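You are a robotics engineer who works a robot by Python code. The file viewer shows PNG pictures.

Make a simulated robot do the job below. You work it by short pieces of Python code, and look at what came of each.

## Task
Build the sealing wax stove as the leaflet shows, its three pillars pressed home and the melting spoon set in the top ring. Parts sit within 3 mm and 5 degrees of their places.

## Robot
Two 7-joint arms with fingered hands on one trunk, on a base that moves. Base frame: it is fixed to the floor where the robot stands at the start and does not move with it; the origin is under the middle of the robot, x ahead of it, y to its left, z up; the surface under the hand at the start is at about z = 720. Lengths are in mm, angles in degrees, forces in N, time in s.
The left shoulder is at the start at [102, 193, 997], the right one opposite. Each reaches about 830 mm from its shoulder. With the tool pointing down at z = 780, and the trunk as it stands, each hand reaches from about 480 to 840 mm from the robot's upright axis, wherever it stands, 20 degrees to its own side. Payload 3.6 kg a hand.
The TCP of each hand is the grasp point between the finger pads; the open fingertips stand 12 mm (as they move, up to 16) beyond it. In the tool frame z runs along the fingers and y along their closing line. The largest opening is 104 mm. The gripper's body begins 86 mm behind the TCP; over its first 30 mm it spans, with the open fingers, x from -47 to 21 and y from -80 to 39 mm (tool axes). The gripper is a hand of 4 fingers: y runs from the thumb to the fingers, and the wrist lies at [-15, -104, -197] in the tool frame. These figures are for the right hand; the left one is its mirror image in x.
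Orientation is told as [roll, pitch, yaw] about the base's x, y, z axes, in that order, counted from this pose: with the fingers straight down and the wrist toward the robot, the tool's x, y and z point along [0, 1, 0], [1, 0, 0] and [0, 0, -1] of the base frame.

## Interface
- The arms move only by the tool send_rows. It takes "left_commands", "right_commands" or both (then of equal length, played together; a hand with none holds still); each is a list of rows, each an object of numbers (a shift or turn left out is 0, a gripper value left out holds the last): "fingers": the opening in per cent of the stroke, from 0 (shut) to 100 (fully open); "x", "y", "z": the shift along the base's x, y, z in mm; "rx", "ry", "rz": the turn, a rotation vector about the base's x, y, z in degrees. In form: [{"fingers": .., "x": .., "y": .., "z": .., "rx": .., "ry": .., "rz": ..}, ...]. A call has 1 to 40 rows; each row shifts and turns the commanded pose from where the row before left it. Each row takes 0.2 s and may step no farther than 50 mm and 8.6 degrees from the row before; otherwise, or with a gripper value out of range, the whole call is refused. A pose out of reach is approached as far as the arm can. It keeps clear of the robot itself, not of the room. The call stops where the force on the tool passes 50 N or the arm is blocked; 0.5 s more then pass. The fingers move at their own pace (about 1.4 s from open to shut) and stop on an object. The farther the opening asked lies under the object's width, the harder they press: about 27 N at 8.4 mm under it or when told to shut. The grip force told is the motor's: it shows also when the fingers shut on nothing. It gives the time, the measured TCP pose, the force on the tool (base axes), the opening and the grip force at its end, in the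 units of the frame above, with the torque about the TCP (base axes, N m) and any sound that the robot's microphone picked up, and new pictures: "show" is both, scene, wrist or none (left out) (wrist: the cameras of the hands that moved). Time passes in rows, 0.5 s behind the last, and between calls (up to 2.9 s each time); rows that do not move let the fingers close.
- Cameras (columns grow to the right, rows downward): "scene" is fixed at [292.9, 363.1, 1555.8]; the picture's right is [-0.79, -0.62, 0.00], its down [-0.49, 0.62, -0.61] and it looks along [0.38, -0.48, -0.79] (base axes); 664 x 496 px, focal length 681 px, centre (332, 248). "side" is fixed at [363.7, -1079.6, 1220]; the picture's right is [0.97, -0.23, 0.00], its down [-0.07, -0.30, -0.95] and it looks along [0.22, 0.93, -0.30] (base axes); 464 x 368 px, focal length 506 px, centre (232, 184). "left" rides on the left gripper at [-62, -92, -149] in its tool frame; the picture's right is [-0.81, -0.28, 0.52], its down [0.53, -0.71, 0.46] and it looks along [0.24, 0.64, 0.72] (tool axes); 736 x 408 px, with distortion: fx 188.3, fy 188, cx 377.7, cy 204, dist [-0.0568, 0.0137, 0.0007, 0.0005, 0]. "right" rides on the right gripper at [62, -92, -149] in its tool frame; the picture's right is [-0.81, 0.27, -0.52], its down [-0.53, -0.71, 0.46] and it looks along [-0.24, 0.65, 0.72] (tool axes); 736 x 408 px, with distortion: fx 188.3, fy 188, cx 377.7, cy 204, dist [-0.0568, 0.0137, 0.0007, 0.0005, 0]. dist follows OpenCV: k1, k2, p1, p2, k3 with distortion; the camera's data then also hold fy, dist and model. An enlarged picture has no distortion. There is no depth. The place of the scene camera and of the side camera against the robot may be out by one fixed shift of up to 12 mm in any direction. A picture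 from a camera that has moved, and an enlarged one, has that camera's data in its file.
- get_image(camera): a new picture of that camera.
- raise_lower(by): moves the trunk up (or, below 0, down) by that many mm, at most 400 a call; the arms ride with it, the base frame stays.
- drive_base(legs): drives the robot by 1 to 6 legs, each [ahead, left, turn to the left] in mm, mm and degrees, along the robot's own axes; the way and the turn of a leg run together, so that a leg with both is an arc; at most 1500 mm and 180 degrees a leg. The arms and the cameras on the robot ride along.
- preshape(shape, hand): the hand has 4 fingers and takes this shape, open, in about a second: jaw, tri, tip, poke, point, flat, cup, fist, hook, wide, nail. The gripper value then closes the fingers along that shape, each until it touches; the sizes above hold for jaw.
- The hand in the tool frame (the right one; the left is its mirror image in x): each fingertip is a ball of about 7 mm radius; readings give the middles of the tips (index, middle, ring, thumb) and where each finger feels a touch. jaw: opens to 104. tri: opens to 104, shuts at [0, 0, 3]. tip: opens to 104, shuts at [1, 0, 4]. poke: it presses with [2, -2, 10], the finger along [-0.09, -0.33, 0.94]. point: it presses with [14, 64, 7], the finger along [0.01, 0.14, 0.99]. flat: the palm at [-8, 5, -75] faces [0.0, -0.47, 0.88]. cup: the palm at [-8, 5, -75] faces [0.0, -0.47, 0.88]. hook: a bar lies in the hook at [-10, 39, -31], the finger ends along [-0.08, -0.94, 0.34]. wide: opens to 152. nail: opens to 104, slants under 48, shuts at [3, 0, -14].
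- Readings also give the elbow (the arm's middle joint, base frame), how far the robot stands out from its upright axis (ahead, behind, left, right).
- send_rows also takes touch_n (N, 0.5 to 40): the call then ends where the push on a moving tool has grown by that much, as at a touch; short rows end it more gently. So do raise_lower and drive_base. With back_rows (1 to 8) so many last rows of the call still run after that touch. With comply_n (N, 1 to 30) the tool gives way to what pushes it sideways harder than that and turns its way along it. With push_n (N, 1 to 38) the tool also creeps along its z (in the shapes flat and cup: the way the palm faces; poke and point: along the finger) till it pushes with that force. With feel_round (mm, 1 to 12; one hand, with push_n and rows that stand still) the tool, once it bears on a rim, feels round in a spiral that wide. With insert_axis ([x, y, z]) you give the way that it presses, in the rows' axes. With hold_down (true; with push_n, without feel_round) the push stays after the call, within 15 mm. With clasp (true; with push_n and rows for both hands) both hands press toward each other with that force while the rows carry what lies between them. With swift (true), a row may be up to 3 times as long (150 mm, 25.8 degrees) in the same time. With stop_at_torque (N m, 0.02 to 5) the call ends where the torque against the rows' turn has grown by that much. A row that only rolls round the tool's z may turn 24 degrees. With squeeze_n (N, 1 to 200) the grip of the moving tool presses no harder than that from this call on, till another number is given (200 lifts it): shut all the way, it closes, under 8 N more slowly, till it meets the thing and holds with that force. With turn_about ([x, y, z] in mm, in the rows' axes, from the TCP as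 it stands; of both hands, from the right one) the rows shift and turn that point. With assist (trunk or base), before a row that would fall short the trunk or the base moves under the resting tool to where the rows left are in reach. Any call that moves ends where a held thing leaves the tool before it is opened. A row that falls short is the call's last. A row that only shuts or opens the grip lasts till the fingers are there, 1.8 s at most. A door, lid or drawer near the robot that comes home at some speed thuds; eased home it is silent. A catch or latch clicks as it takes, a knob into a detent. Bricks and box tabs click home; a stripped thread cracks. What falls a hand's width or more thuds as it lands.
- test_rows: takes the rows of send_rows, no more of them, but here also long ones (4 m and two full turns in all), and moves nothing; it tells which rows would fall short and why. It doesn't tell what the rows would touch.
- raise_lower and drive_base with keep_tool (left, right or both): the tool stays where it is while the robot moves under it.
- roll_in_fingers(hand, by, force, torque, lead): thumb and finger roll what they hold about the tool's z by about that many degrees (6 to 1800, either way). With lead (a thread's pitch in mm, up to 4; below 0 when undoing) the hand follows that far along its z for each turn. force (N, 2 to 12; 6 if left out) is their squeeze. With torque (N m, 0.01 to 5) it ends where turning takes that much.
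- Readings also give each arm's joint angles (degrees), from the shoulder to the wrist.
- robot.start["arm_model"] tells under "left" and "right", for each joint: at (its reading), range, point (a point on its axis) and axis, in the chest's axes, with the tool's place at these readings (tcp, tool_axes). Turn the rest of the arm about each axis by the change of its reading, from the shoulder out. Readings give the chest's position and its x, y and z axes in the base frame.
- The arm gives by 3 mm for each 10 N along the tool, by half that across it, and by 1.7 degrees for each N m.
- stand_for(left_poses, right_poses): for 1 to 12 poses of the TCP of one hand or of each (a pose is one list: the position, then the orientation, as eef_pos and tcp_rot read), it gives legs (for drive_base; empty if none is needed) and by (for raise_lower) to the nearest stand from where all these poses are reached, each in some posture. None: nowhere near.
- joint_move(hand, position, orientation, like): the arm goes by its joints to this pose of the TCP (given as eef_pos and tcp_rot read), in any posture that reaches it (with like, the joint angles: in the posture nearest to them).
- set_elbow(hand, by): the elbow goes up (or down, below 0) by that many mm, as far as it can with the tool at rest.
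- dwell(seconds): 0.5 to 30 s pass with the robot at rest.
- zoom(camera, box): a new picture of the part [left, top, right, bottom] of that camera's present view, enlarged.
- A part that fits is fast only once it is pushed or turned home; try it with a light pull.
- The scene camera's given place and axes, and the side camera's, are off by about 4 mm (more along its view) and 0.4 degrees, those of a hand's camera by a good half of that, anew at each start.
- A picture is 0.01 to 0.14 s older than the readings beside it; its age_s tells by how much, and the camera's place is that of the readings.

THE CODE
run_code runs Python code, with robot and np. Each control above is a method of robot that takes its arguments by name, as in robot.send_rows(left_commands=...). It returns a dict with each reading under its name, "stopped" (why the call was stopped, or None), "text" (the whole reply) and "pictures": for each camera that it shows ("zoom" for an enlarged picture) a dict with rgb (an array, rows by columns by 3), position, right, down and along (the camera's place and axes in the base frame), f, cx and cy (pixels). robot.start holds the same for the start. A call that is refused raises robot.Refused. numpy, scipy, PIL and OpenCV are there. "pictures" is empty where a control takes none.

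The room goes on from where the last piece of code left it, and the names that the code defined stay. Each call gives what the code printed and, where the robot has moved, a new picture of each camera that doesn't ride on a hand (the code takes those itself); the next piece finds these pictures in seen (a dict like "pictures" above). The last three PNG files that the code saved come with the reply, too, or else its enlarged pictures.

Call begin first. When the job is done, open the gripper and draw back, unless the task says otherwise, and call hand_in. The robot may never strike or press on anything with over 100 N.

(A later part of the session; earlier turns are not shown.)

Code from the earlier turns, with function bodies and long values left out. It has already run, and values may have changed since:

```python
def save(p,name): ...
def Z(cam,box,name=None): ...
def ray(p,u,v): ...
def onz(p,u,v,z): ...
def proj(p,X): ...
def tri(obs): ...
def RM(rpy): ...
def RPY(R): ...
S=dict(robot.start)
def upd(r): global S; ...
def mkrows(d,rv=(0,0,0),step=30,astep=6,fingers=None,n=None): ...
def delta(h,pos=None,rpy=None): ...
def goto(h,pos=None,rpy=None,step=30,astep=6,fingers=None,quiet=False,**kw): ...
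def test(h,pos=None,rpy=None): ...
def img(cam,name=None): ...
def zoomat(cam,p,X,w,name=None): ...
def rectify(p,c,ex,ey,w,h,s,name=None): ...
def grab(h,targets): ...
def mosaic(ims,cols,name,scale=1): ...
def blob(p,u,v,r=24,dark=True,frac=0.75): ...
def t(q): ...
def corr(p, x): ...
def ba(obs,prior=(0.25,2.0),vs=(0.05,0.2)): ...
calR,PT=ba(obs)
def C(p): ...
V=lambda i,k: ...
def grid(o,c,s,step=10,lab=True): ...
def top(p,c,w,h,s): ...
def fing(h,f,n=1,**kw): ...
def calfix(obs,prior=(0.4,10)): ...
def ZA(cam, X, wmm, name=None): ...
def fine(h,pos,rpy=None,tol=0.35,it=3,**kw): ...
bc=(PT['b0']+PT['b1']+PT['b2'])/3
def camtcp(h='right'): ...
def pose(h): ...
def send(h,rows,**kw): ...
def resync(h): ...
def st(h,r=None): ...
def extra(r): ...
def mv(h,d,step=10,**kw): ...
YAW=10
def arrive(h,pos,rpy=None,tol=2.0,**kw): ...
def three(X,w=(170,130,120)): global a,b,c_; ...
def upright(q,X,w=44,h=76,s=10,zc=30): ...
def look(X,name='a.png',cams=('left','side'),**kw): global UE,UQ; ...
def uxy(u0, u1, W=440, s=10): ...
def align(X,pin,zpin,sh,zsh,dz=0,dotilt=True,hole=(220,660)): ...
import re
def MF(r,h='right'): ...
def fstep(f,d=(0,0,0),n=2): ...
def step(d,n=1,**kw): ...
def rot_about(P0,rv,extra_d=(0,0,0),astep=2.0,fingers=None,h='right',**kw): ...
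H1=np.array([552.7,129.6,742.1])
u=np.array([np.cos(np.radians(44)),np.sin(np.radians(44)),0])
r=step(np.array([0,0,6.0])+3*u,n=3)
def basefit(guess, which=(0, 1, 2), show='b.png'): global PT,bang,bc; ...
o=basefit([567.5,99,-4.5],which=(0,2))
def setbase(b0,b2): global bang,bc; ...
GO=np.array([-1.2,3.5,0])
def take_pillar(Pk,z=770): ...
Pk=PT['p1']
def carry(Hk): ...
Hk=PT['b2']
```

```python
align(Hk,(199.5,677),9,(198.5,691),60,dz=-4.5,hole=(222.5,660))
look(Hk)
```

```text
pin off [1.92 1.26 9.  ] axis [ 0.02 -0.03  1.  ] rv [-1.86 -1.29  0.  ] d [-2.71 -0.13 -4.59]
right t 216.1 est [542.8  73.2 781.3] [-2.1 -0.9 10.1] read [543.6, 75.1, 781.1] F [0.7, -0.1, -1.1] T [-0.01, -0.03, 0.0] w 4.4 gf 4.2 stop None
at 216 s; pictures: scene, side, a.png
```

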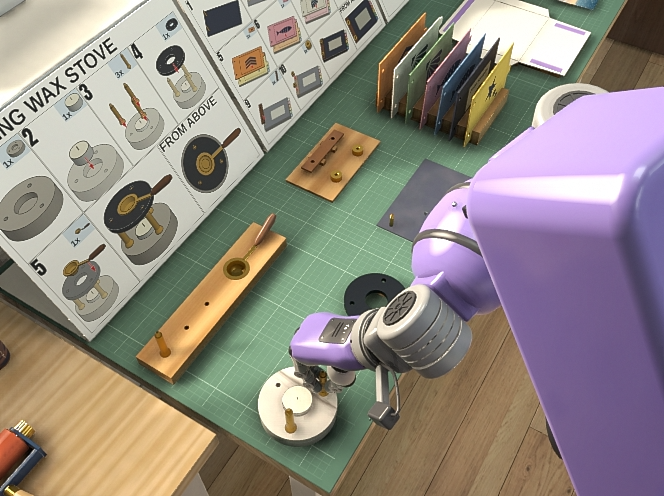

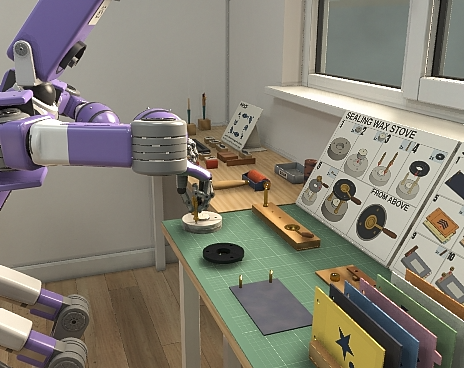

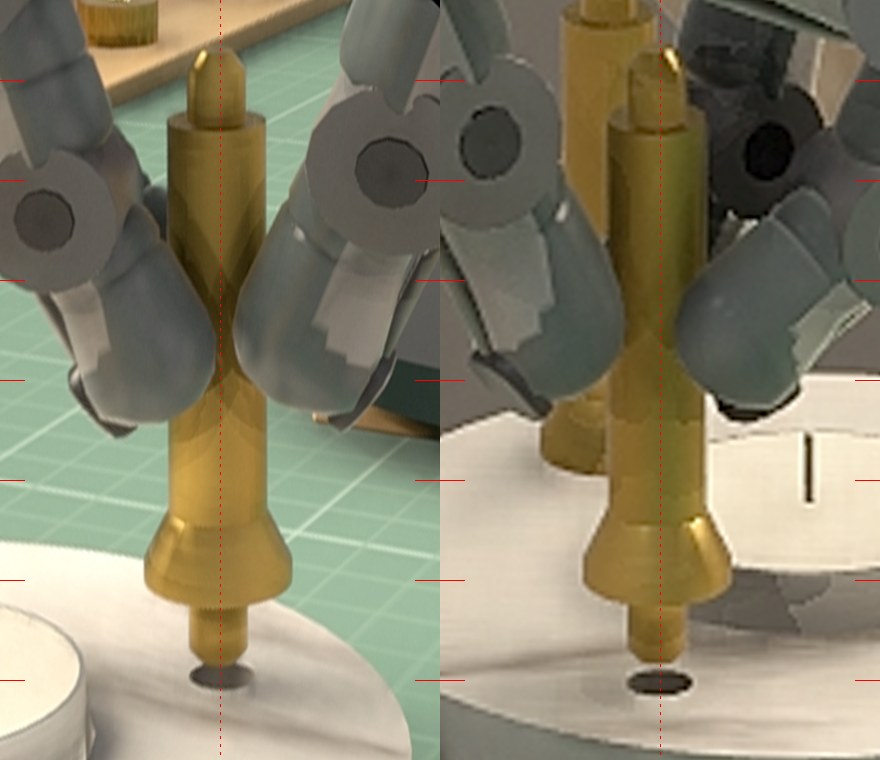

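```python
def extra(r): print([l for l in r['text'].split('\n') if any(k in l for k in('right_touch','heard','stopped','right_mean')) or not re.match(r'(left_|right_|time|left j|right j|trunk|robot x|stands|chest)',l)])
align(Hk,(218.5,657.5),4.5,(217,657.5),56,dz=-1,hole=(222.5,660),dotilt=False)
r=send('right',mkrows([0,0,-11],step=0.5)+[{}]*2,touch_n=2.5);st('right');extra(r)
look(Hk)
```

```text
pin off [-0.1   0.92  4.5 ] axis [0. 0. 1.] rv [0. 0. 0.] d [ 0.1  -0.92 -1.  ]
right t 216.6 est [543.1  72.4 780.2] [-2.1 -0.9 10.1] read [543.9, 72.9, 779.9] F [-0.9, 0.6, -0.6] T [-0.01, -0.05, -0.01] w 4.4 gf 4.3 stop None
right t 222.1 est [543.2  71.7 770.7] [-2.3 -0.9 10.5] read [543.2, 71.7, 770.7] F [-0.1, -0.3, 1.1] T [0.01, -0.01, 0.02] w 3.2 gf 6.2 stop stopped in row 24 (right hand): the force on the tool changed by as much as was asked; the commanded pose now lies on the row's line, as far along as the tool got
['right_mean force: [-0.23, 0.38, 2.45]', 'right_touch: [[2.6, 3.1, 4.6], [-4.7, 5.7, 3.1], -, [-1.2, -2.8, 1.5]]', "stopped in row 24 (right hand): the force on the tool changed by as much as was asked; the commanded pose now lies on the row's line, as far along as the tool got"]
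at 222 s; pictures: scene, side, a.png
```

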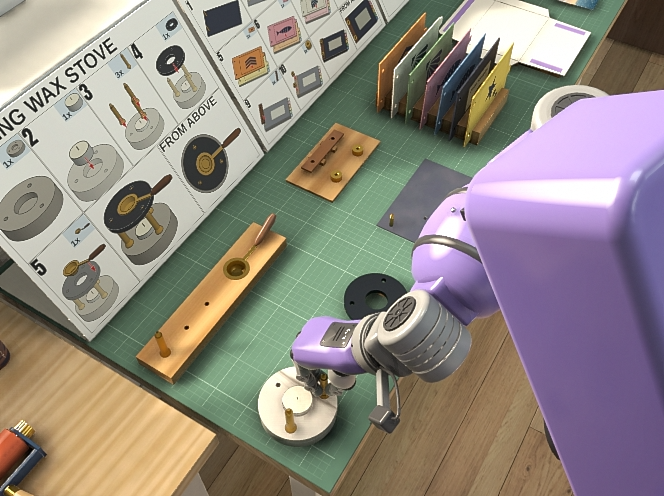

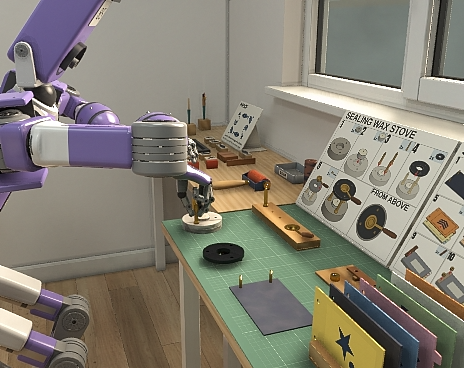

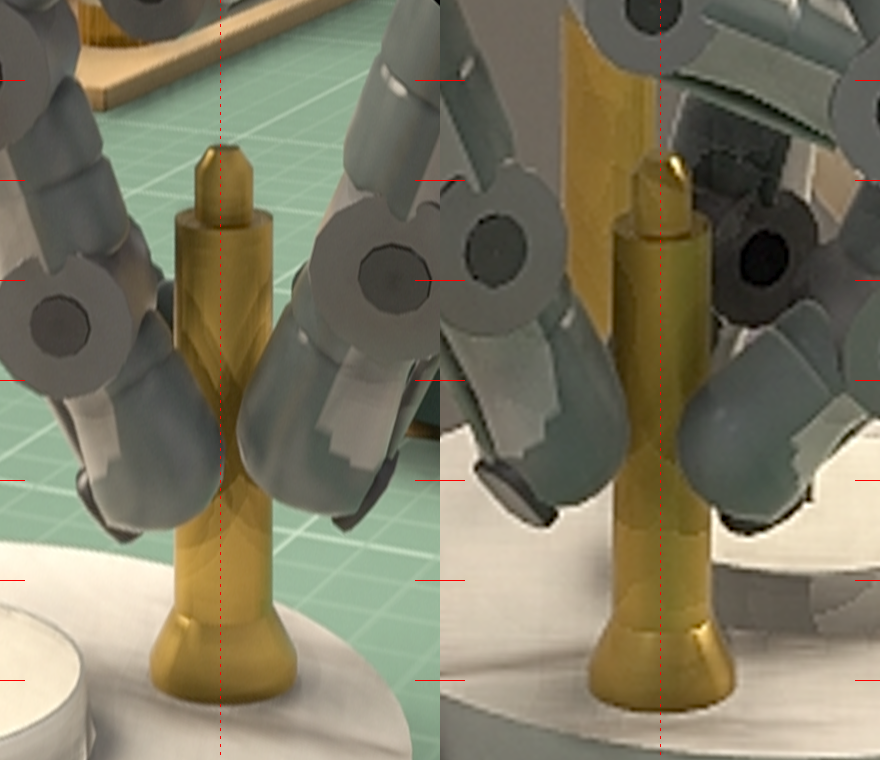

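```python
def release_rise():
    r=send('right',[{'fingers':25}]+[{}]*3);st('right');extra(r)
    assert not any(x is not None for x in (r.get('right_touch') or []))
    r=mv('right',[0,0,38],step=5,touch_n=2.5);assert not r['stopped']
    r=mv('right',[0,0,40],step=10)
release_rise()
r=upd(robot.preshape(shape='poke',hand='right'));print(S['right_fingertips'],S['right_grip_width'])
PO=np.array([2,-2,10.])
q=Hk+[0,0,53+12]-RM([0,0,YAW])@PO
arrive('right',q,[0,0,YAW],step=6)
print(S['right_fingertips'])
look(Hk,w=60,h=90,s=8,zc=55)
```

```text
right t 224.0 est [543.2  71.7 770.7] [-2.3 -0.9 10.5] read [543.2, 71.7, 770.5] F [0.1, 0.1, 0.1] T [0.01, -0.02, -0.01] w 27.5 gf 0.1 stop None
['right_mean force: [-0.02, -0.05, 0.2]']
right t 226.0 est [542.8  72.3 808.7] [-2.3 -1.  10.5] read [542.5, 72.8, 808.7] F [0.0, -0.6, 0.1] T [-0.01, 0.01, 0.01] w 27.5 gf 0.1 stop None
right t 227.3 est [543.   72.8 848.8] [-2.3 -1.  10.5] read [543.3, 73.7, 849.1] F [-0.9, -0.1, -0.6] T [0.02, 0.02, -0.02] w 27.5 gf 0.1 stop None
[[2.0, 3.2, 4.3], [-9.5, -4.4, -40.8], [-24.8, -7.0, -51.1], [9.7, 1.2, -38.5]] 0.0
right t 230.7 est [549.5  70.9 817.6] [ 0. -0. 10.] read [549.0, 71.0, 819.0] F [0.4, -0.7, 0.2] T [0.0, 0.0, -0.01] w 0.0 gf 0.0 stop None
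[[2.5, -1.8, 2.2], [-9.1, -4.2, -47.3], [-25.3, -7.4, -54.5], [6.9, -3.3, -40.8]]
at 231 s; pictures: scene, side, a.png
```

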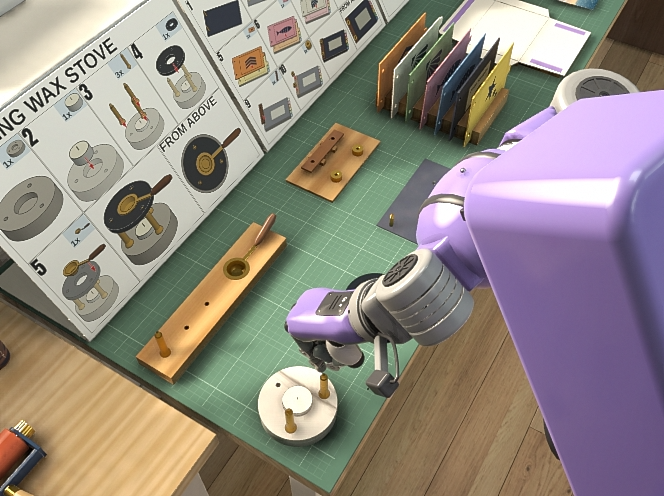

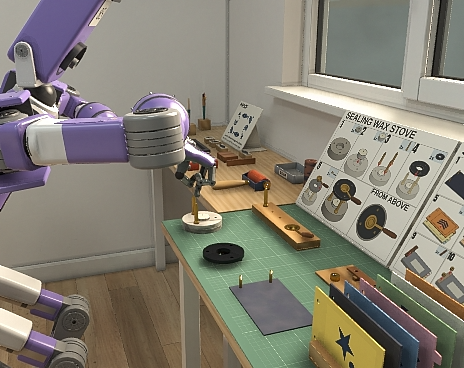

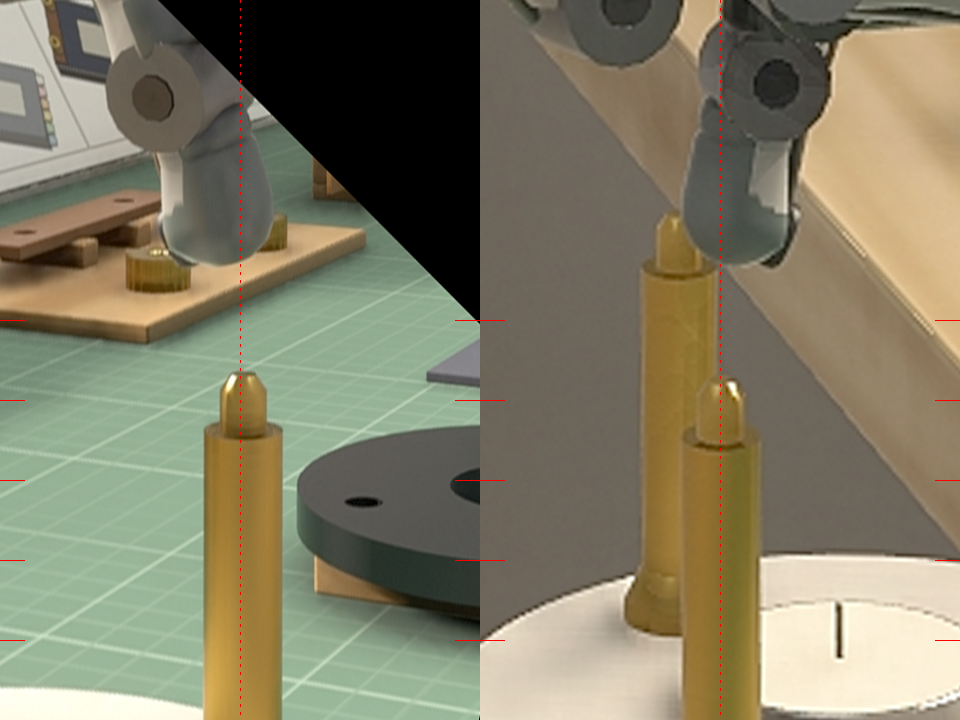

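```python
def off2(du0,du1,s=8): return np.r_[np.linalg.solve(np.array([UE[0][:2],UE[1][:2]]),[du0/s,du1/s]),0]
d=off2(243-217,721-738);print(d)
mv('right',d+[0,0,-10],step=4)
look(Hk,w=60,h=70,s=8,zc=45)
```

```text
[-2.5  -2.14  0.  ]
right t 231.7 est [547.2  69.1 807.6] [ 0. -0. 10.] read [547.9, 70.2, 807.8] F [0.1, 0.3, 0.5] T [-0.01, 0.0, 0.01] w 0.0 gf 0.0 stop None
at 232 s; pictures: scene, side, a.png
```

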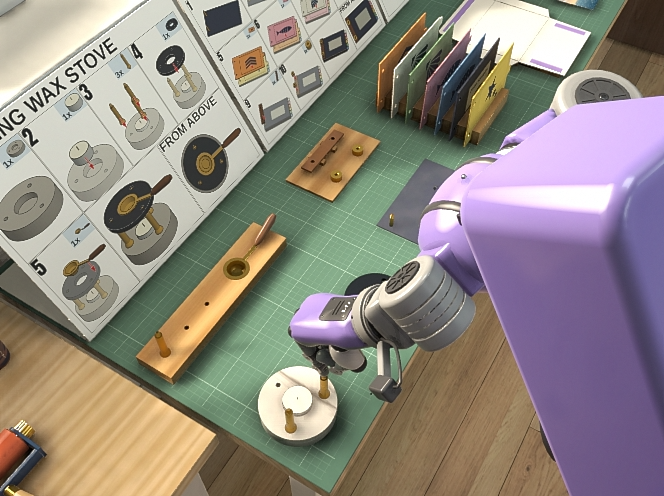

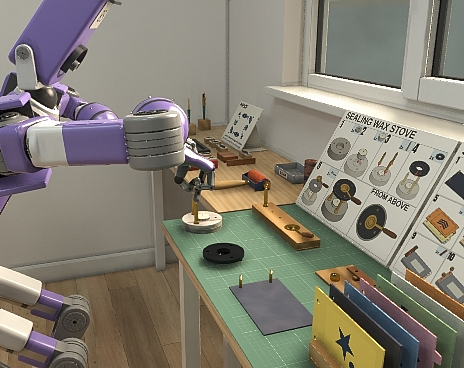

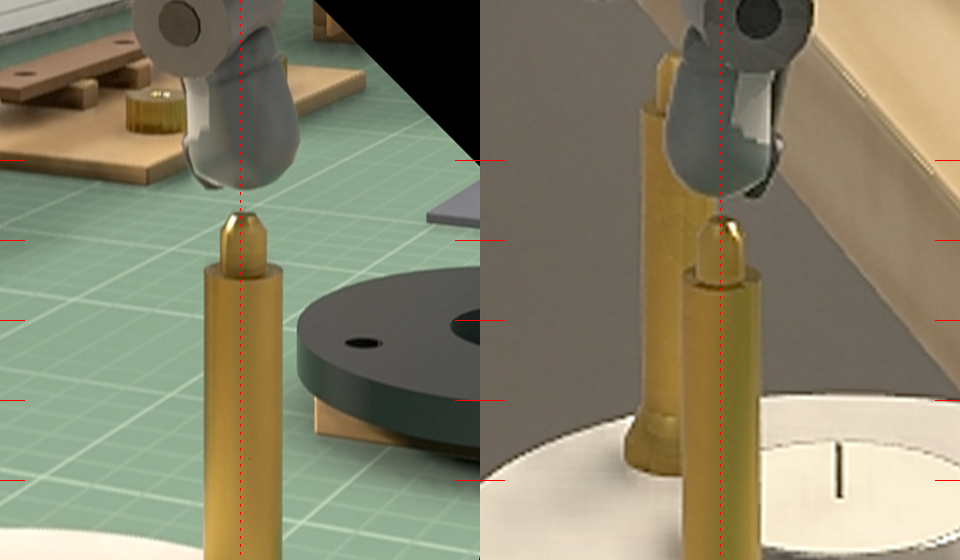

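```python
def press(fmax=10,n=14):
    snapped=False
    for i in range(n):
        r=step([0,0,-1.0],n=2);F=MF(r)
        if 'heard' in r['text']: snapped=True
        if F[2]>fmax or np.linalg.norm(F[:2])>4 or r['stopped']: break
    return snapped
print(press())
look(Hk,w=60,h=80,s=8,zc=33)
```

```text
[ 0.  0. -1.] est [547.16  68.97 806.51] read [547.1, 68.5, 805.9] F [-0.05 -0.3   0.1 ] gf 0.0 touch None 
[ 0.  0. -1.] est [547.33  68.96 805.5 ] read [548.3, 68.9, 805.4] F [-0.16  0.37  0.01] gf 0.0 touch None 
[ 0.  0. -1.] est [547.32  68.94 804.57] read [547.2, 68.8, 805.0] F [0.25 0.08 0.29] gf 0.0 touch None 
[ 0.  0. -1.] est [547.38  69.04 803.56] read [547.8, 69.7, 803.5] F [ 0.14 -0.51  0.27] gf 0.1 touch [[3.7, -2.1, 9.4], None, None, None] 
[ 0.  0. -1.] est [547.37  69.12 802.67] read [547.3, 69.8, 803.5] F [-0.6   0.05  2.34] gf 0.2 touch [[1.3, 0.5, 9.3], None, None, None] 
   >> heard: snap
[ 0.  0. -1.] est [547.36  69.15 801.84] read [547.3, 69.4, 803.3] F [-1.31  0.37  4.24] gf 0.1 touch [[1.8, 0.7, 8.5], None, None, None] 
[ 0.  0. -1.] est [547.35  69.1  800.87] read [547.3, 68.6, 801.1] F [ 0.91 -0.26  1.28] gf 0.1 touch [[4.5, -4.0, 6.0], None, None, None] 
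[ 0.  0. -1.] est [547.46  69.14 799.85] read [548.4, 69.5, 799.7] F [ 1.91 -0.88  1.1 ] gf 0.1 touch [[3.6, -3.9, 6.0], None, None, None] 
[ 0.  0. -1.] est [547.52  69.06 798.99] read [548.2, 68.3, 800.3] F [ 1.79 -0.57  2.36] gf 0.0 touch [[4.5, -2.6, 6.3], None, None, None] 
[ 0.  0. -1.] est [547.52  69.02 798.03] read [547.5, 68.6, 798.5] F [ 0.93 -0.43  0.39] gf 0.1 touch [[3.9, -3.1, 5.2], None, None, None] 
[ 0.  0. -1.] est [547.5   69.03 797.  ] read [547.3, 69.2, 796.7] F [ 0.7  -0.28  0.54] gf 0.0 touch [[4.0, -2.1, 4.5], None, None, None] 
[ 0.  0. -1.] est [547.47  69.11 796.05] read [547.1, 70.0, 796.6] F [0.68 0.08 0.94] gf 0.0 touch [[4.1, -2.1, 7.1], None, None, None] 
[ 0.  0. -1.] est [547.45  69.17 795.07] read [547.2, 69.8, 795.3] F [ 0.74 -0.62  1.98] gf 0.2 touch [[3.2, -1.5, 8.0], None, None, None] 
[ 0.  0. -1.] est [547.4   69.18 793.96] read [546.8, 69.3, 792.7] F [ 1.12 -0.68  1.02] gf 0.0 touch [[4.5, 0.0, 6.4], None, None, None] 
True
at 248 s; pictures: scene, side, a.png
```

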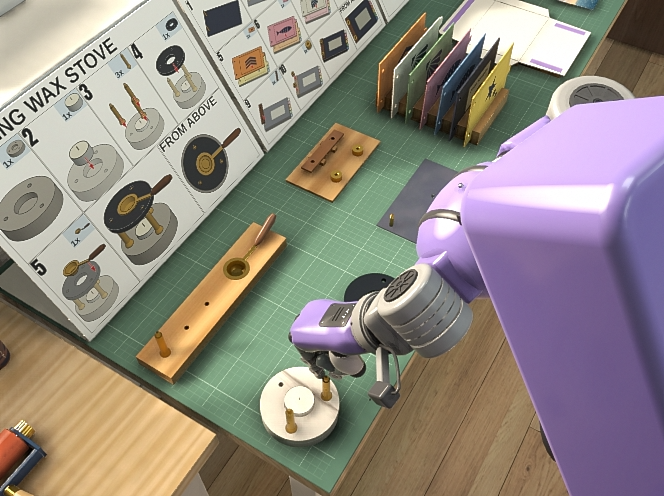

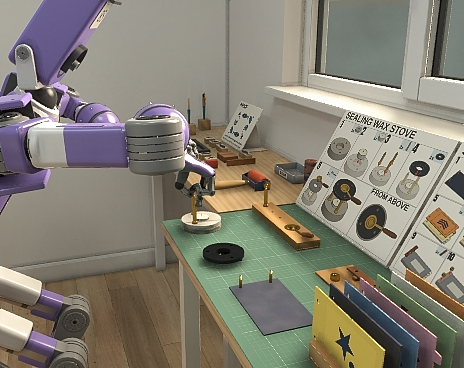

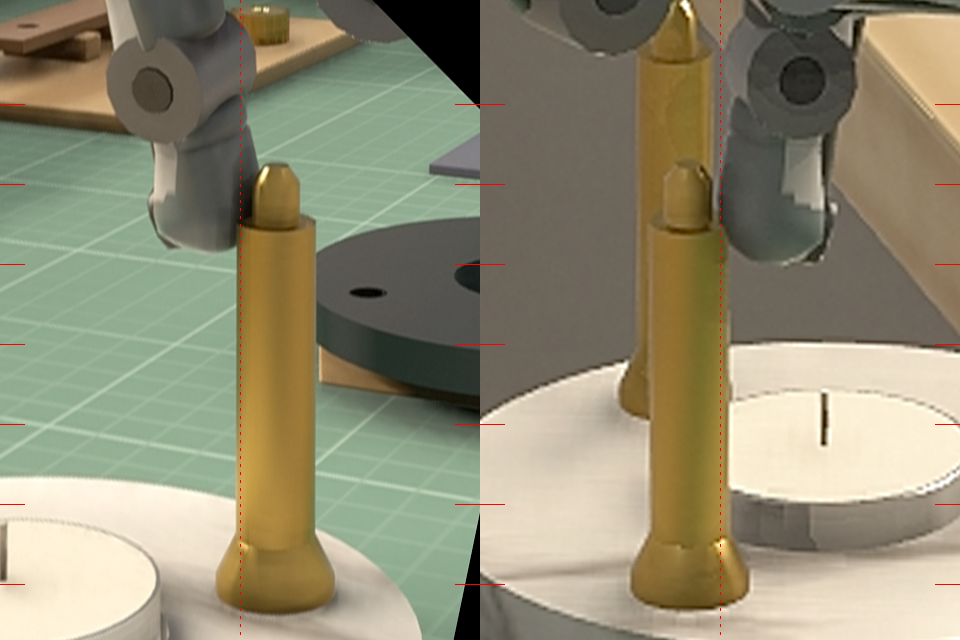

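```python
r=step([3,-1,2],n=2)
mv('right',[0,0,55],step=6)
arrive('right',[610,30,860],[0,0,YAW],step=15)
upd(robot.preshape(shape='tri',hand='right'));fing('right',28);fing('right',28,2)
X=np.array([565,100,742.1]);b=ZA('scene',X,130);l=ZA('left',X+[0,0,25],240);a=ZA('right',X,200)
ob=top(b,X,120,120,5);mosaic([ob,top(a,X,120,120,5)],2,'a.png')
```

```text
[ 3 -1  2] est [550.39  68.17 795.99] read [550.3, 68.0, 796.3] F [ 0.12 -0.1  -0.04] gf 0.1 touch [[3.8, -3.2, 7.0], None, None, None] 
right t 251.6 est [550.3  68.2 851. ] [ 0.  -0.1 10.1] read [549.0, 68.5, 850.6] F [-0.3, -0.8, -0.4] T [-0.01, 0.01, 0.0] w 0.0 gf 0.1 stop None
right t 253.0 est [610.   29.9 860.1] [ 0.  0. 10.] read [610.0, 29.3, 860.6] F [0.7, -0.4, -0.1] T [0.0, 0.0, 0.01] w 0.0 gf 0.0 stop None
at 257 s; pictures: scene, side, a.png
```

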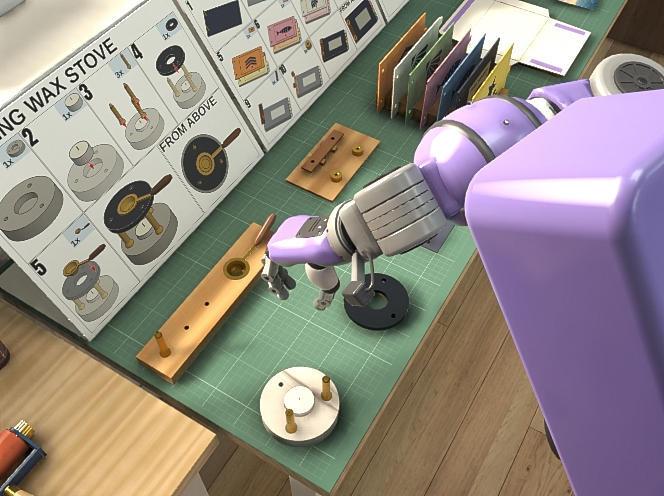

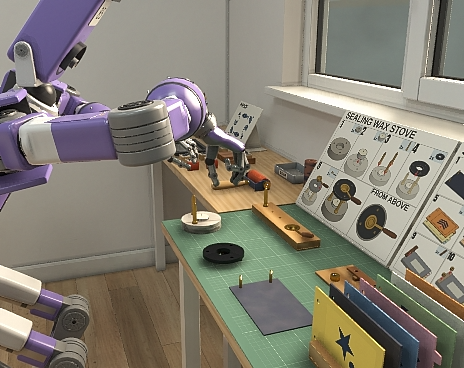

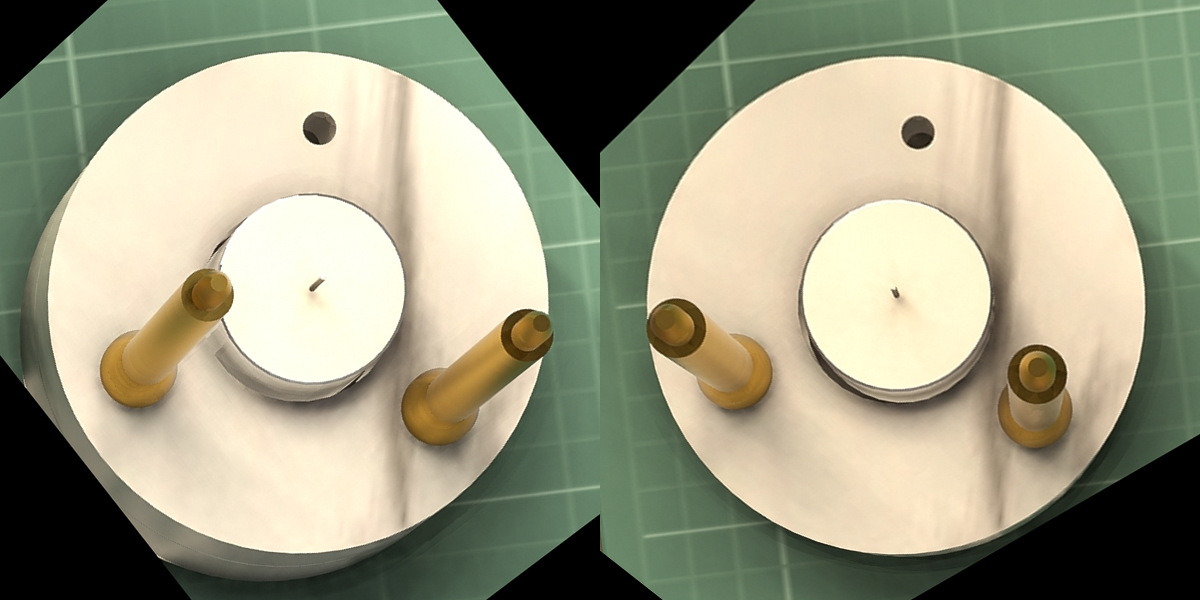

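```python
uu,vv=blob({'rgb':ob},319,128,r=34,frac=0.72);Hk=np.array([X[0]+(300-vv)/5,X[1]+(300-uu)/5,742.1]);print(Hk)
Pk=PT['p0'];take_pillar(Pk)
assert sum(x is not None for x in S['right_touch'])==3 and S['right_fingertips'][3][1]<-7
carry(Hk)
```

```text
[599.43  96.2  742.1 ]
right t 259.1 est [746.6 155.1 840. ] [-0.  0. 10.] read [746.3, 155.1, 839.9] F [0.5, 0.1, -0.6] T [-0.02, -0.01, 0.03] w 29.6 gf 0.1 stop None
right t 260.2 est [746.6 155.2 811.8] [-0.   0.   9.9] read [746.2, 155.6, 811.0] F [-0.6, 0.6, -0.2] T [-0.02, 0.02, 0.02] w 29.6 gf 0.1 stop None
right t 261.8 est [747. 155. 790.] [ 0.  0. 10.] read [748.4, 154.5, 790.2] F [0.4, -0.8, 0.0] T [0.02, -0.02, 0.0] w 29.6 gf 0.1 stop None
right t 263.4 est [746.4 155.  770.1] [-0.  -0.   9.9] read [745.3, 154.9, 770.7] F [0.3, -0.6, 0.1] T [0.03, -0.01, -0.01] w 29.6 gf 0.1 stop None
right t 266.3 est [746.2 155.2 769.9] [-0.  -0.   9.8] read [745.1, 155.8, 768.7] F [0.0, -1.0, -0.1] T [0.02, 0.0, 0.0] w 0.8 gf 4.7 stop None
['right_mean force: [0.12, -0.15, 0.32]', 'right_touch: [[4.0, 6.1, 3.9], [-4.9, 5.3, 4.7], -, [1.5, -1.7, 2.3]]']
[[9.2, 9.4, 4.2], [-8.3, 7.9, 4.4], [-25.5, -7.5, -62.9], [0.2, -8.1, 3.1]]
right t 268.1 est [746.1 155.2 784. ] [-0.  -0.   9.8] read [745.5, 155.2, 784.6] F [-0.2, 0.0, 0.3] T [0.02, -0.01, 0.03] w 1.7 gf 6.0 stop None
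['right_touch: [[4.0, 5.4, 4.2], [-5.4, 5.4, 4.5], -, [0.1, -1.3, 2.9]]']
right t 269.2 est [746.  155.2 804. ] [-0.  -0.   9.8] read [745.0, 155.5, 804.2] F [0.7, -0.3, -0.6] T [0.05, -0.01, -0.02] w 1.7 gf 6.3 stop None
right t 270.6 est [746.  155.3 846. ] [-0.  -0.   9.8] read [746.0, 156.3, 845.6] F [0.9, -0.9, 0.5] T [0.01, -0.02, 0.0] w 1.8 gf 5.7 stop None
['right_touch: [[4.2, 4.7, 4.5], [-5.3, 4.8, 3.1], -, [-0.3, -1.3, 3.0]]']
right t 273.3 est [597.5  96.6 845.9] [ 0.  -0.1 10. ] read [598.6, 96.4, 845.5] F [-0.5, 0.1, -0.2] T [0.05, -0.01, 0.04] w 1.8 gf 6.4 stop None
right t 274.8 est [597.   96.5 814.9] [-0.  -0.1 10. ] read [596.5, 96.3, 814.7] F [0.6, 0.9, 0.0] T [0.04, -0.05, 0.02] w 1.8 gf 5.5 stop None
right t 276.8 est [597.2  96.6 786.1] [-0. -0. 10.] read [597.3, 96.5, 786.8] F [0.3, -0.3, -0.5] T [-0.03, -0.01, 0.0] w 1.8 gf 5.9 stop None
['right_touch: [[4.5, 4.9, 4.1], [-4.5, 5.3, 4.2], -, [0.3, -1.8, 3.0]]']
at 277 s; pictures: scene, side, a.png
```

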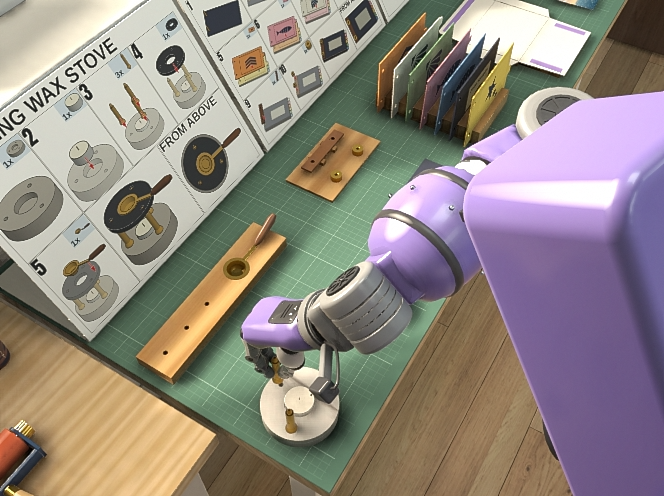

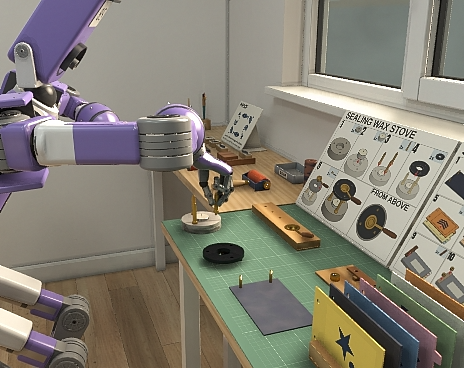

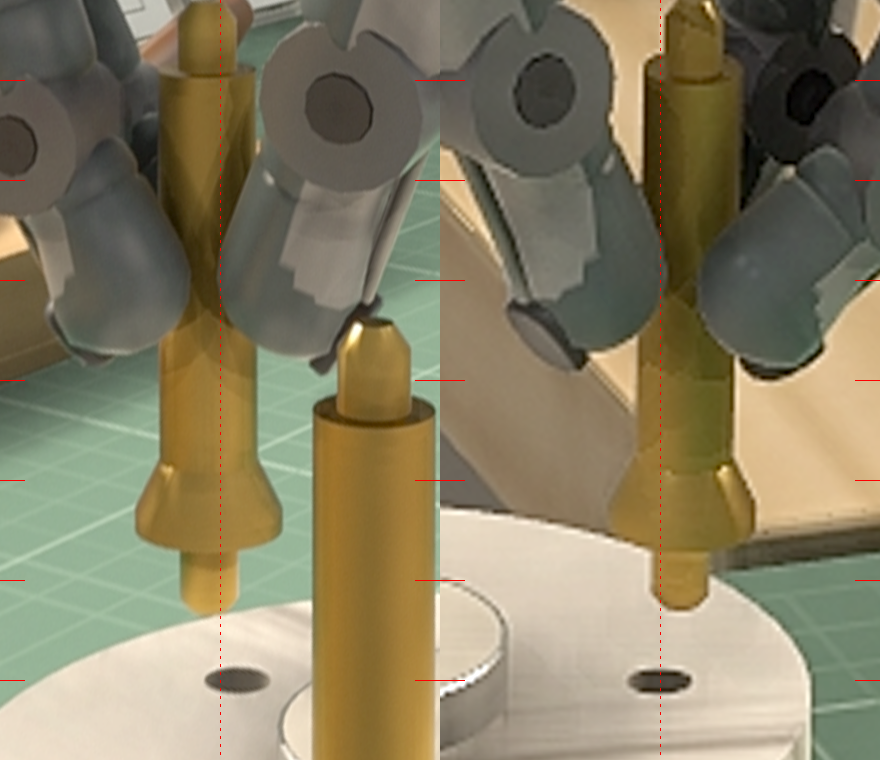

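```python
align(Hk,(209.5,680),9.5,(207,693),61,dz=-4.5,hole=(237.5,660))
look(Hk)
```

```text
pin off [2.36 1.57 9.5 ] axis [ 0.02 -0.02  1.  ] rv [-0.97 -1.28  0.  ] d [-3.13 -0.99 -4.6 ]
right t 277.8 est [594.1  95.7 781.5] [-1.2 -1.  10. ] read [594.3, 96.3, 781.3] F [0.6, -0.8, -0.8] T [0.01, 0.01, -0.02] w 1.8 gf 6.0 stop None
at 278 s; pictures: scene, side, a.png
```

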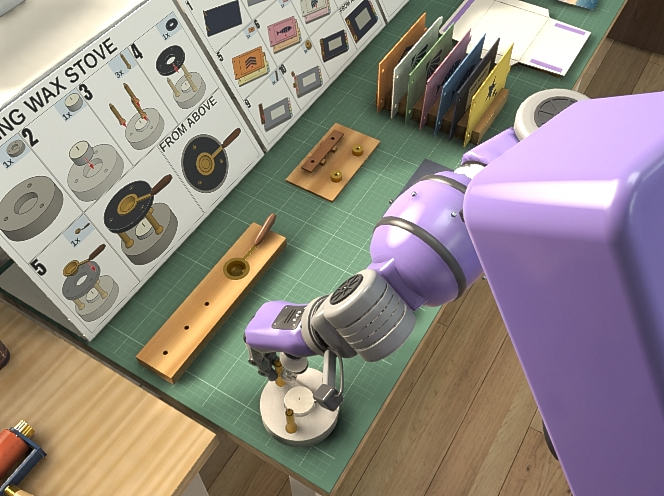

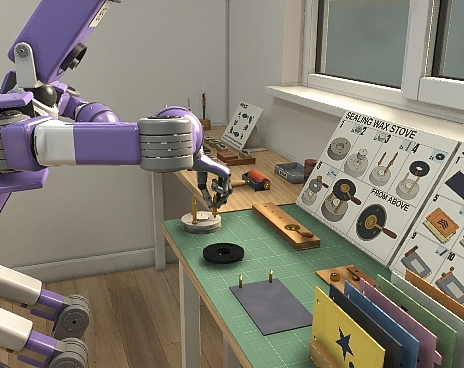

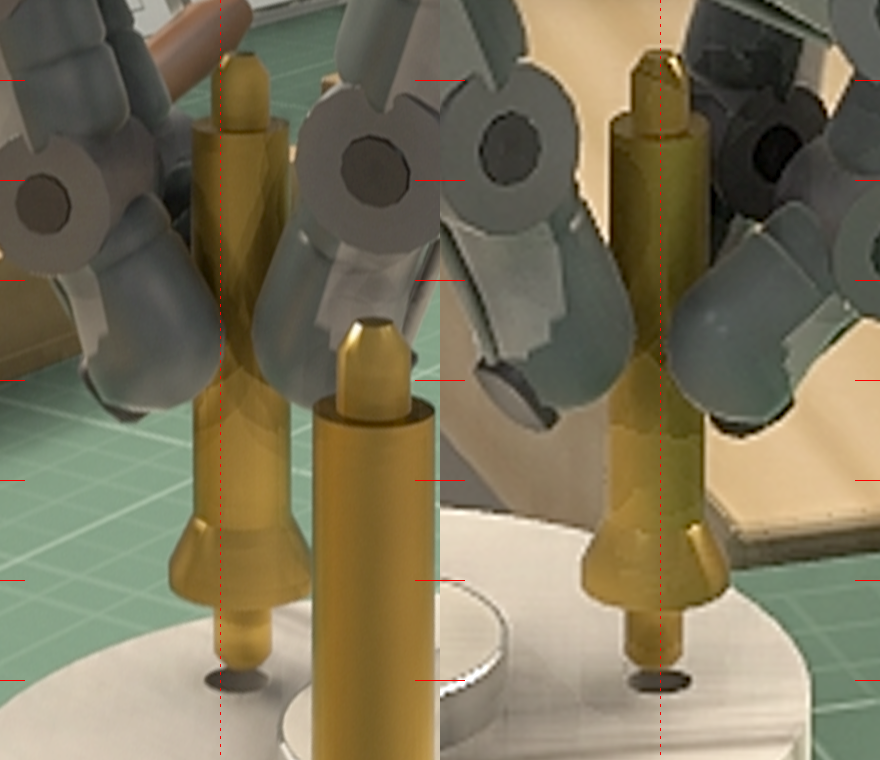

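```python
align(Hk,(243,654),4,(240.5,659.5),55.5,dz=-0.5,hole=(237.5,660),dotilt=False)
r=send('right',mkrows([0,0,-11],step=0.5)+[{}]*2,touch_n=2.5);st('right');extra(r)
look(Hk)
```

```text
pin off [-0.64 -0.12  4.  ] axis [ 0.01 -0.    1.  ] rv [0. 0. 0.] d [ 0.64  0.12 -0.5 ]
right t 278.3 est [594.7  95.9 781. ] [-1.1 -1.  10. ] read [594.8, 96.1, 781.1] F [0.1, -0.3, -0.5] T [-0.04, 0.02, 0.04] w 1.8 gf 5.4 stop None
right t 283.3 est [594.8  95.9 770.1] [-1.1 -1.  10. ] read [595.4, 96.5, 770.9] F [-1.8, 0.1, 2.3] T [0.0, 0.02, -0.01] w 0.8 gf 5.6 stop None
['right_mean force: [0.0, 0.08, 1.72]', 'right_touch: [[4.3, 5.2, 4.0], [-5.3, 5.2, 4.4], -, [0.4, -1.7, 3.0]]']
at 283 s; pictures: scene, side, a.png
```

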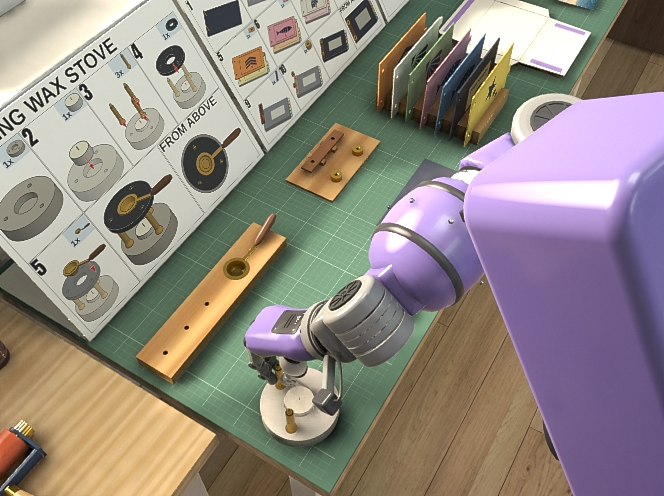

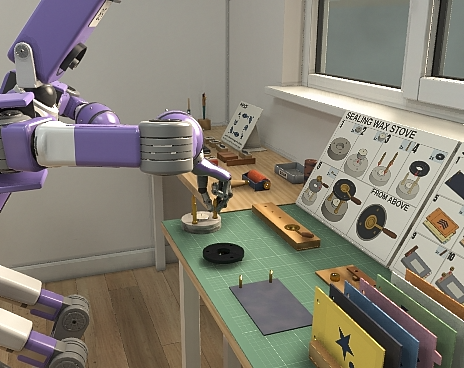

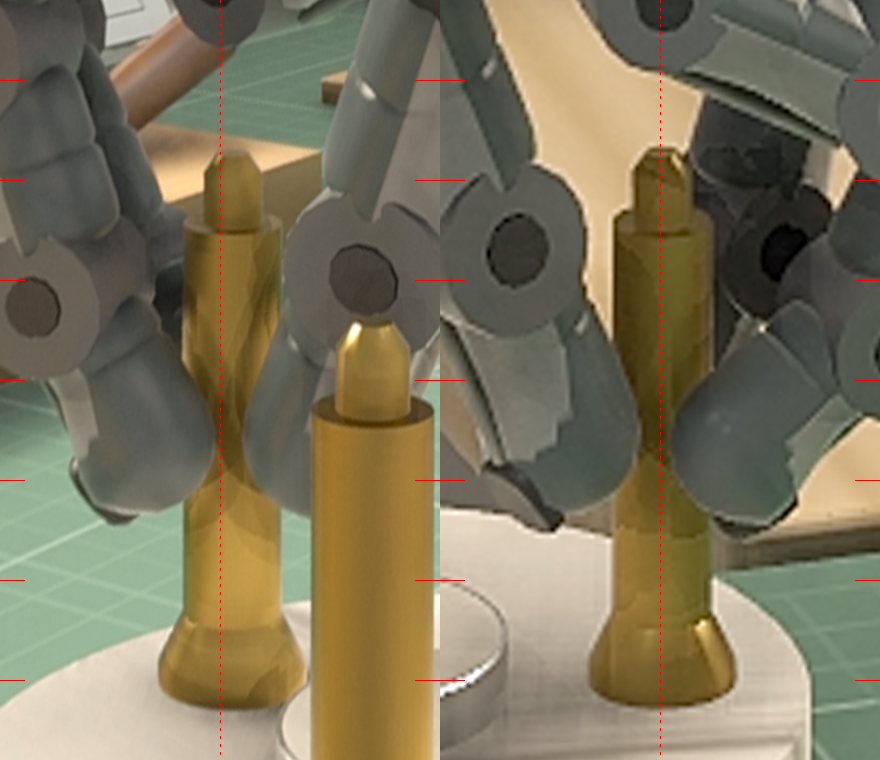

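```python
release_rise()
r=upd(robot.preshape(shape='poke',hand='right'))
q=Hk+np.array([-0.6,-3.2,807.6-742.1])
arrive('right',q+[0,0,12],[0,0,YAW],step=6)
arrive('right',q,[0,0,YAW],step=3,touch_n=2.5)
look(Hk,w=60,h=70,s=8,zc=45)
```

```text
right t 285.3 est [594.9  95.9 770. ] [-1.1 -1.  10. ] read [595.5, 95.9, 768.6] F [0.0, -0.2, -0.1] T [-0.01, -0.02, -0.02] w 25.6 gf 0.1 stop None
['right_mean force: [0.09, 0.09, 0.62]']
right t 287.4 est [594.8  95.9 808.1] [-1.1 -1.  10. ] read [594.2, 95.8, 809.3] F [-0.3, 0.1, 0.1] T [-0.01, 0.0, 0.01] w 25.6 gf 0.1 stop None
right t 288.6 est [594.8  96.  848.3] [-1.1 -1.  10. ] read [595.0, 96.3, 850.0] F [-0.5, -0.9, -0.4] T [-0.03, -0.02, 0.02] w 25.6 gf 0.1 stop None
right t 291.7 est [598.8  92.9 819.6] [ 0.  0. 10.] read [598.4, 91.9, 819.5] F [0.5, -0.5, 0.3] T [-0.02, 0.0, -0.03] w 0.0 gf 0.0 stop None
right t 292.9 est [598.9  93.1 807.7] [ 0.  0. 10.] read [599.3, 93.7, 808.2] F [0.2, -0.9, -0.2] T [0.01, 0.0, 0.0] w 0.0 gf 0.1 stop None
at 293 s; pictures: scene, side, a.png
```

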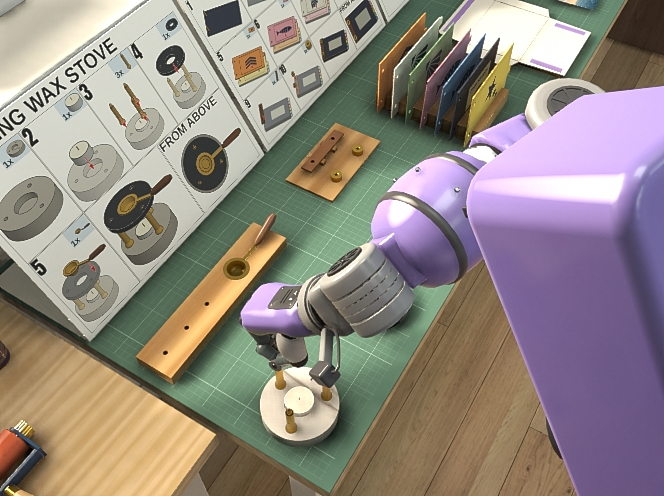

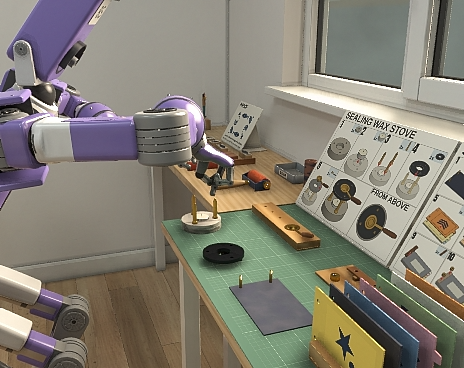

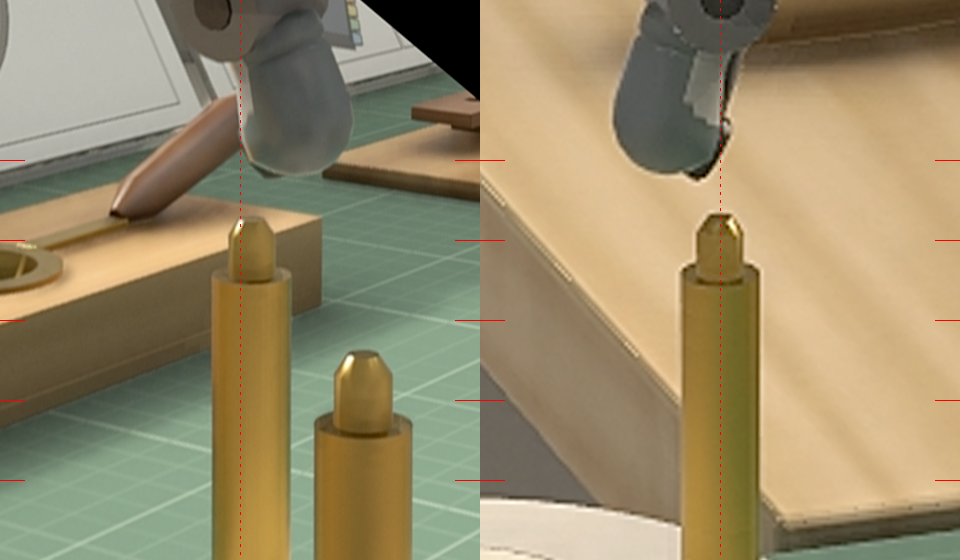

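```python
print(S['right_fingertips']);upd(robot.dwell(seconds=1.5));print(S['right_fingertips'])
d=off2(252-298,720-666);print(d)
mv('right',d*0.92+[0,0,-1.5],step=3)
upd(robot.dwell(seconds=0.5));print(S['right_fingertips'])
look(Hk,w=60,h=70,s=8,zc=45)
```

```text
[[4.6, -7.7, -0.1], [-9.3, -3.6, -47.1], [-25.8, -7.7, -55.0], [15.9, 7.3, -38.5]]
[[4.6, -7.7, -0.1], [-9.3, -3.6, -47.1], [-25.8, -7.7, -55.0], [15.9, 7.3, -38.5]]
[7.06 0.85 0.  ]
right t 295.3 est [605.3  93.8 806.2] [ 0.  0. 10.] read [604.9, 93.7, 806.9] F [-0.7, 0.6, -0.3] T [-0.03, 0.03, 0.01] w 0.0 gf 0.1 stop None
[[4.6, -7.7, -0.1], [-9.3, -3.6, -47.1], [-25.8, -7.7, -55.0], [15.9, 7.3, -38.5]]
at 296 s; pictures: scene, side, a.png
```

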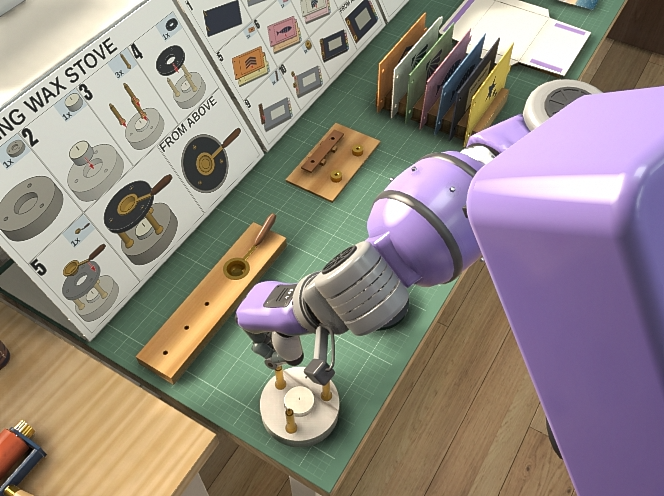

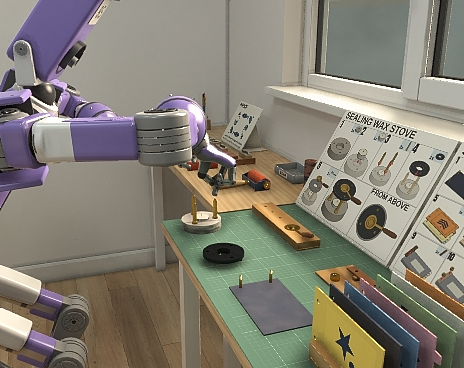

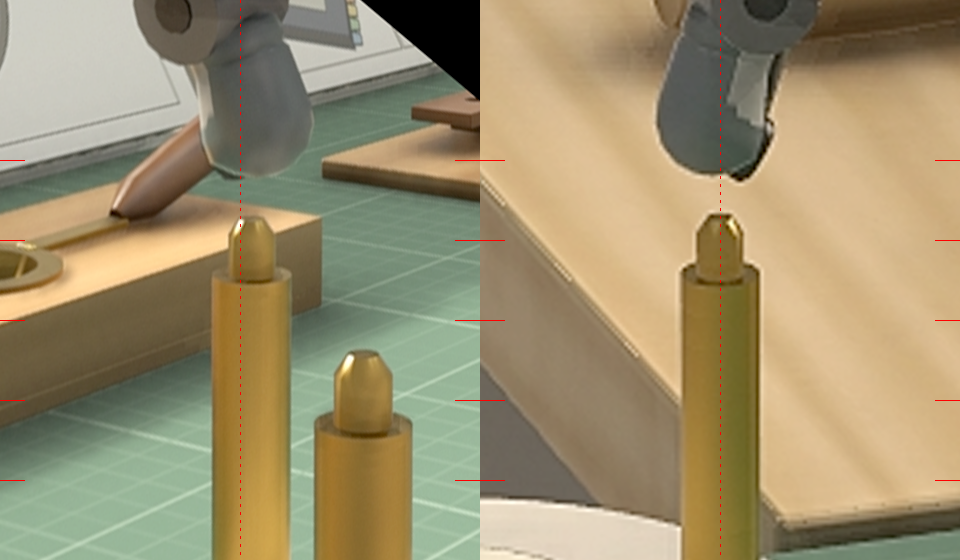

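```python
mv('right',[0.8,0,-3],step=2)
def press(fmax=8,n=9):
    for i in range(n):
        r=step([0,0,-0.8],n=2);F=MF(r)
        if 'heard' in r['text']: return True
        if F[2]>fmax or np.linalg.norm(F[:2])>2.5 or r['stopped']: break
    return False
print(press())
look(Hk,w=60,h=80,s=8,zc=33)
```

```text
right t 296.5 est [606.2  93.8 803.3] [ 0.  0. 10.] read [606.9, 93.8, 804.0] F [0.1, 0.5, -0.6] T [0.01, 0.0, -0.01] w 0.0 gf 0.1 stop None
[ 0.   0.  -0.8] est [606.26  93.66 802.57] read [606.8, 92.0, 803.1] F [0.28 0.03 0.33] gf 0.0 touch None 
[ 0.   0.  -0.8] est [606.26  93.66 801.77] read [606.7, 92.1, 803.1] F [ 0.31  0.07 -0.1 ] gf 0.2 touch None 
[ 0.   0.  -0.8] est [606.24  93.63 800.97] read [606.1, 93.3, 800.9] F [-0.11  0.   -0.18] gf 0.0 touch None 
[ 0.   0.  -0.8] est [606.21  93.6  800.19] read [605.9, 93.3, 800.4] F [-0.04  0.05  1.14] gf 0.0 touch [[3.4, -8.5, 5.9], None, None, None] 
[ 0.   0.  -0.8] est [606.21  93.6  799.39] read [605.9, 93.4, 800.5] F [-0.82 -0.29  2.43] gf 0.1 touch [[3.4, -7.2, 6.0], None, None, None] 
   >> heard: snap
True
at 303 s; pictures: scene, side, a.png
```

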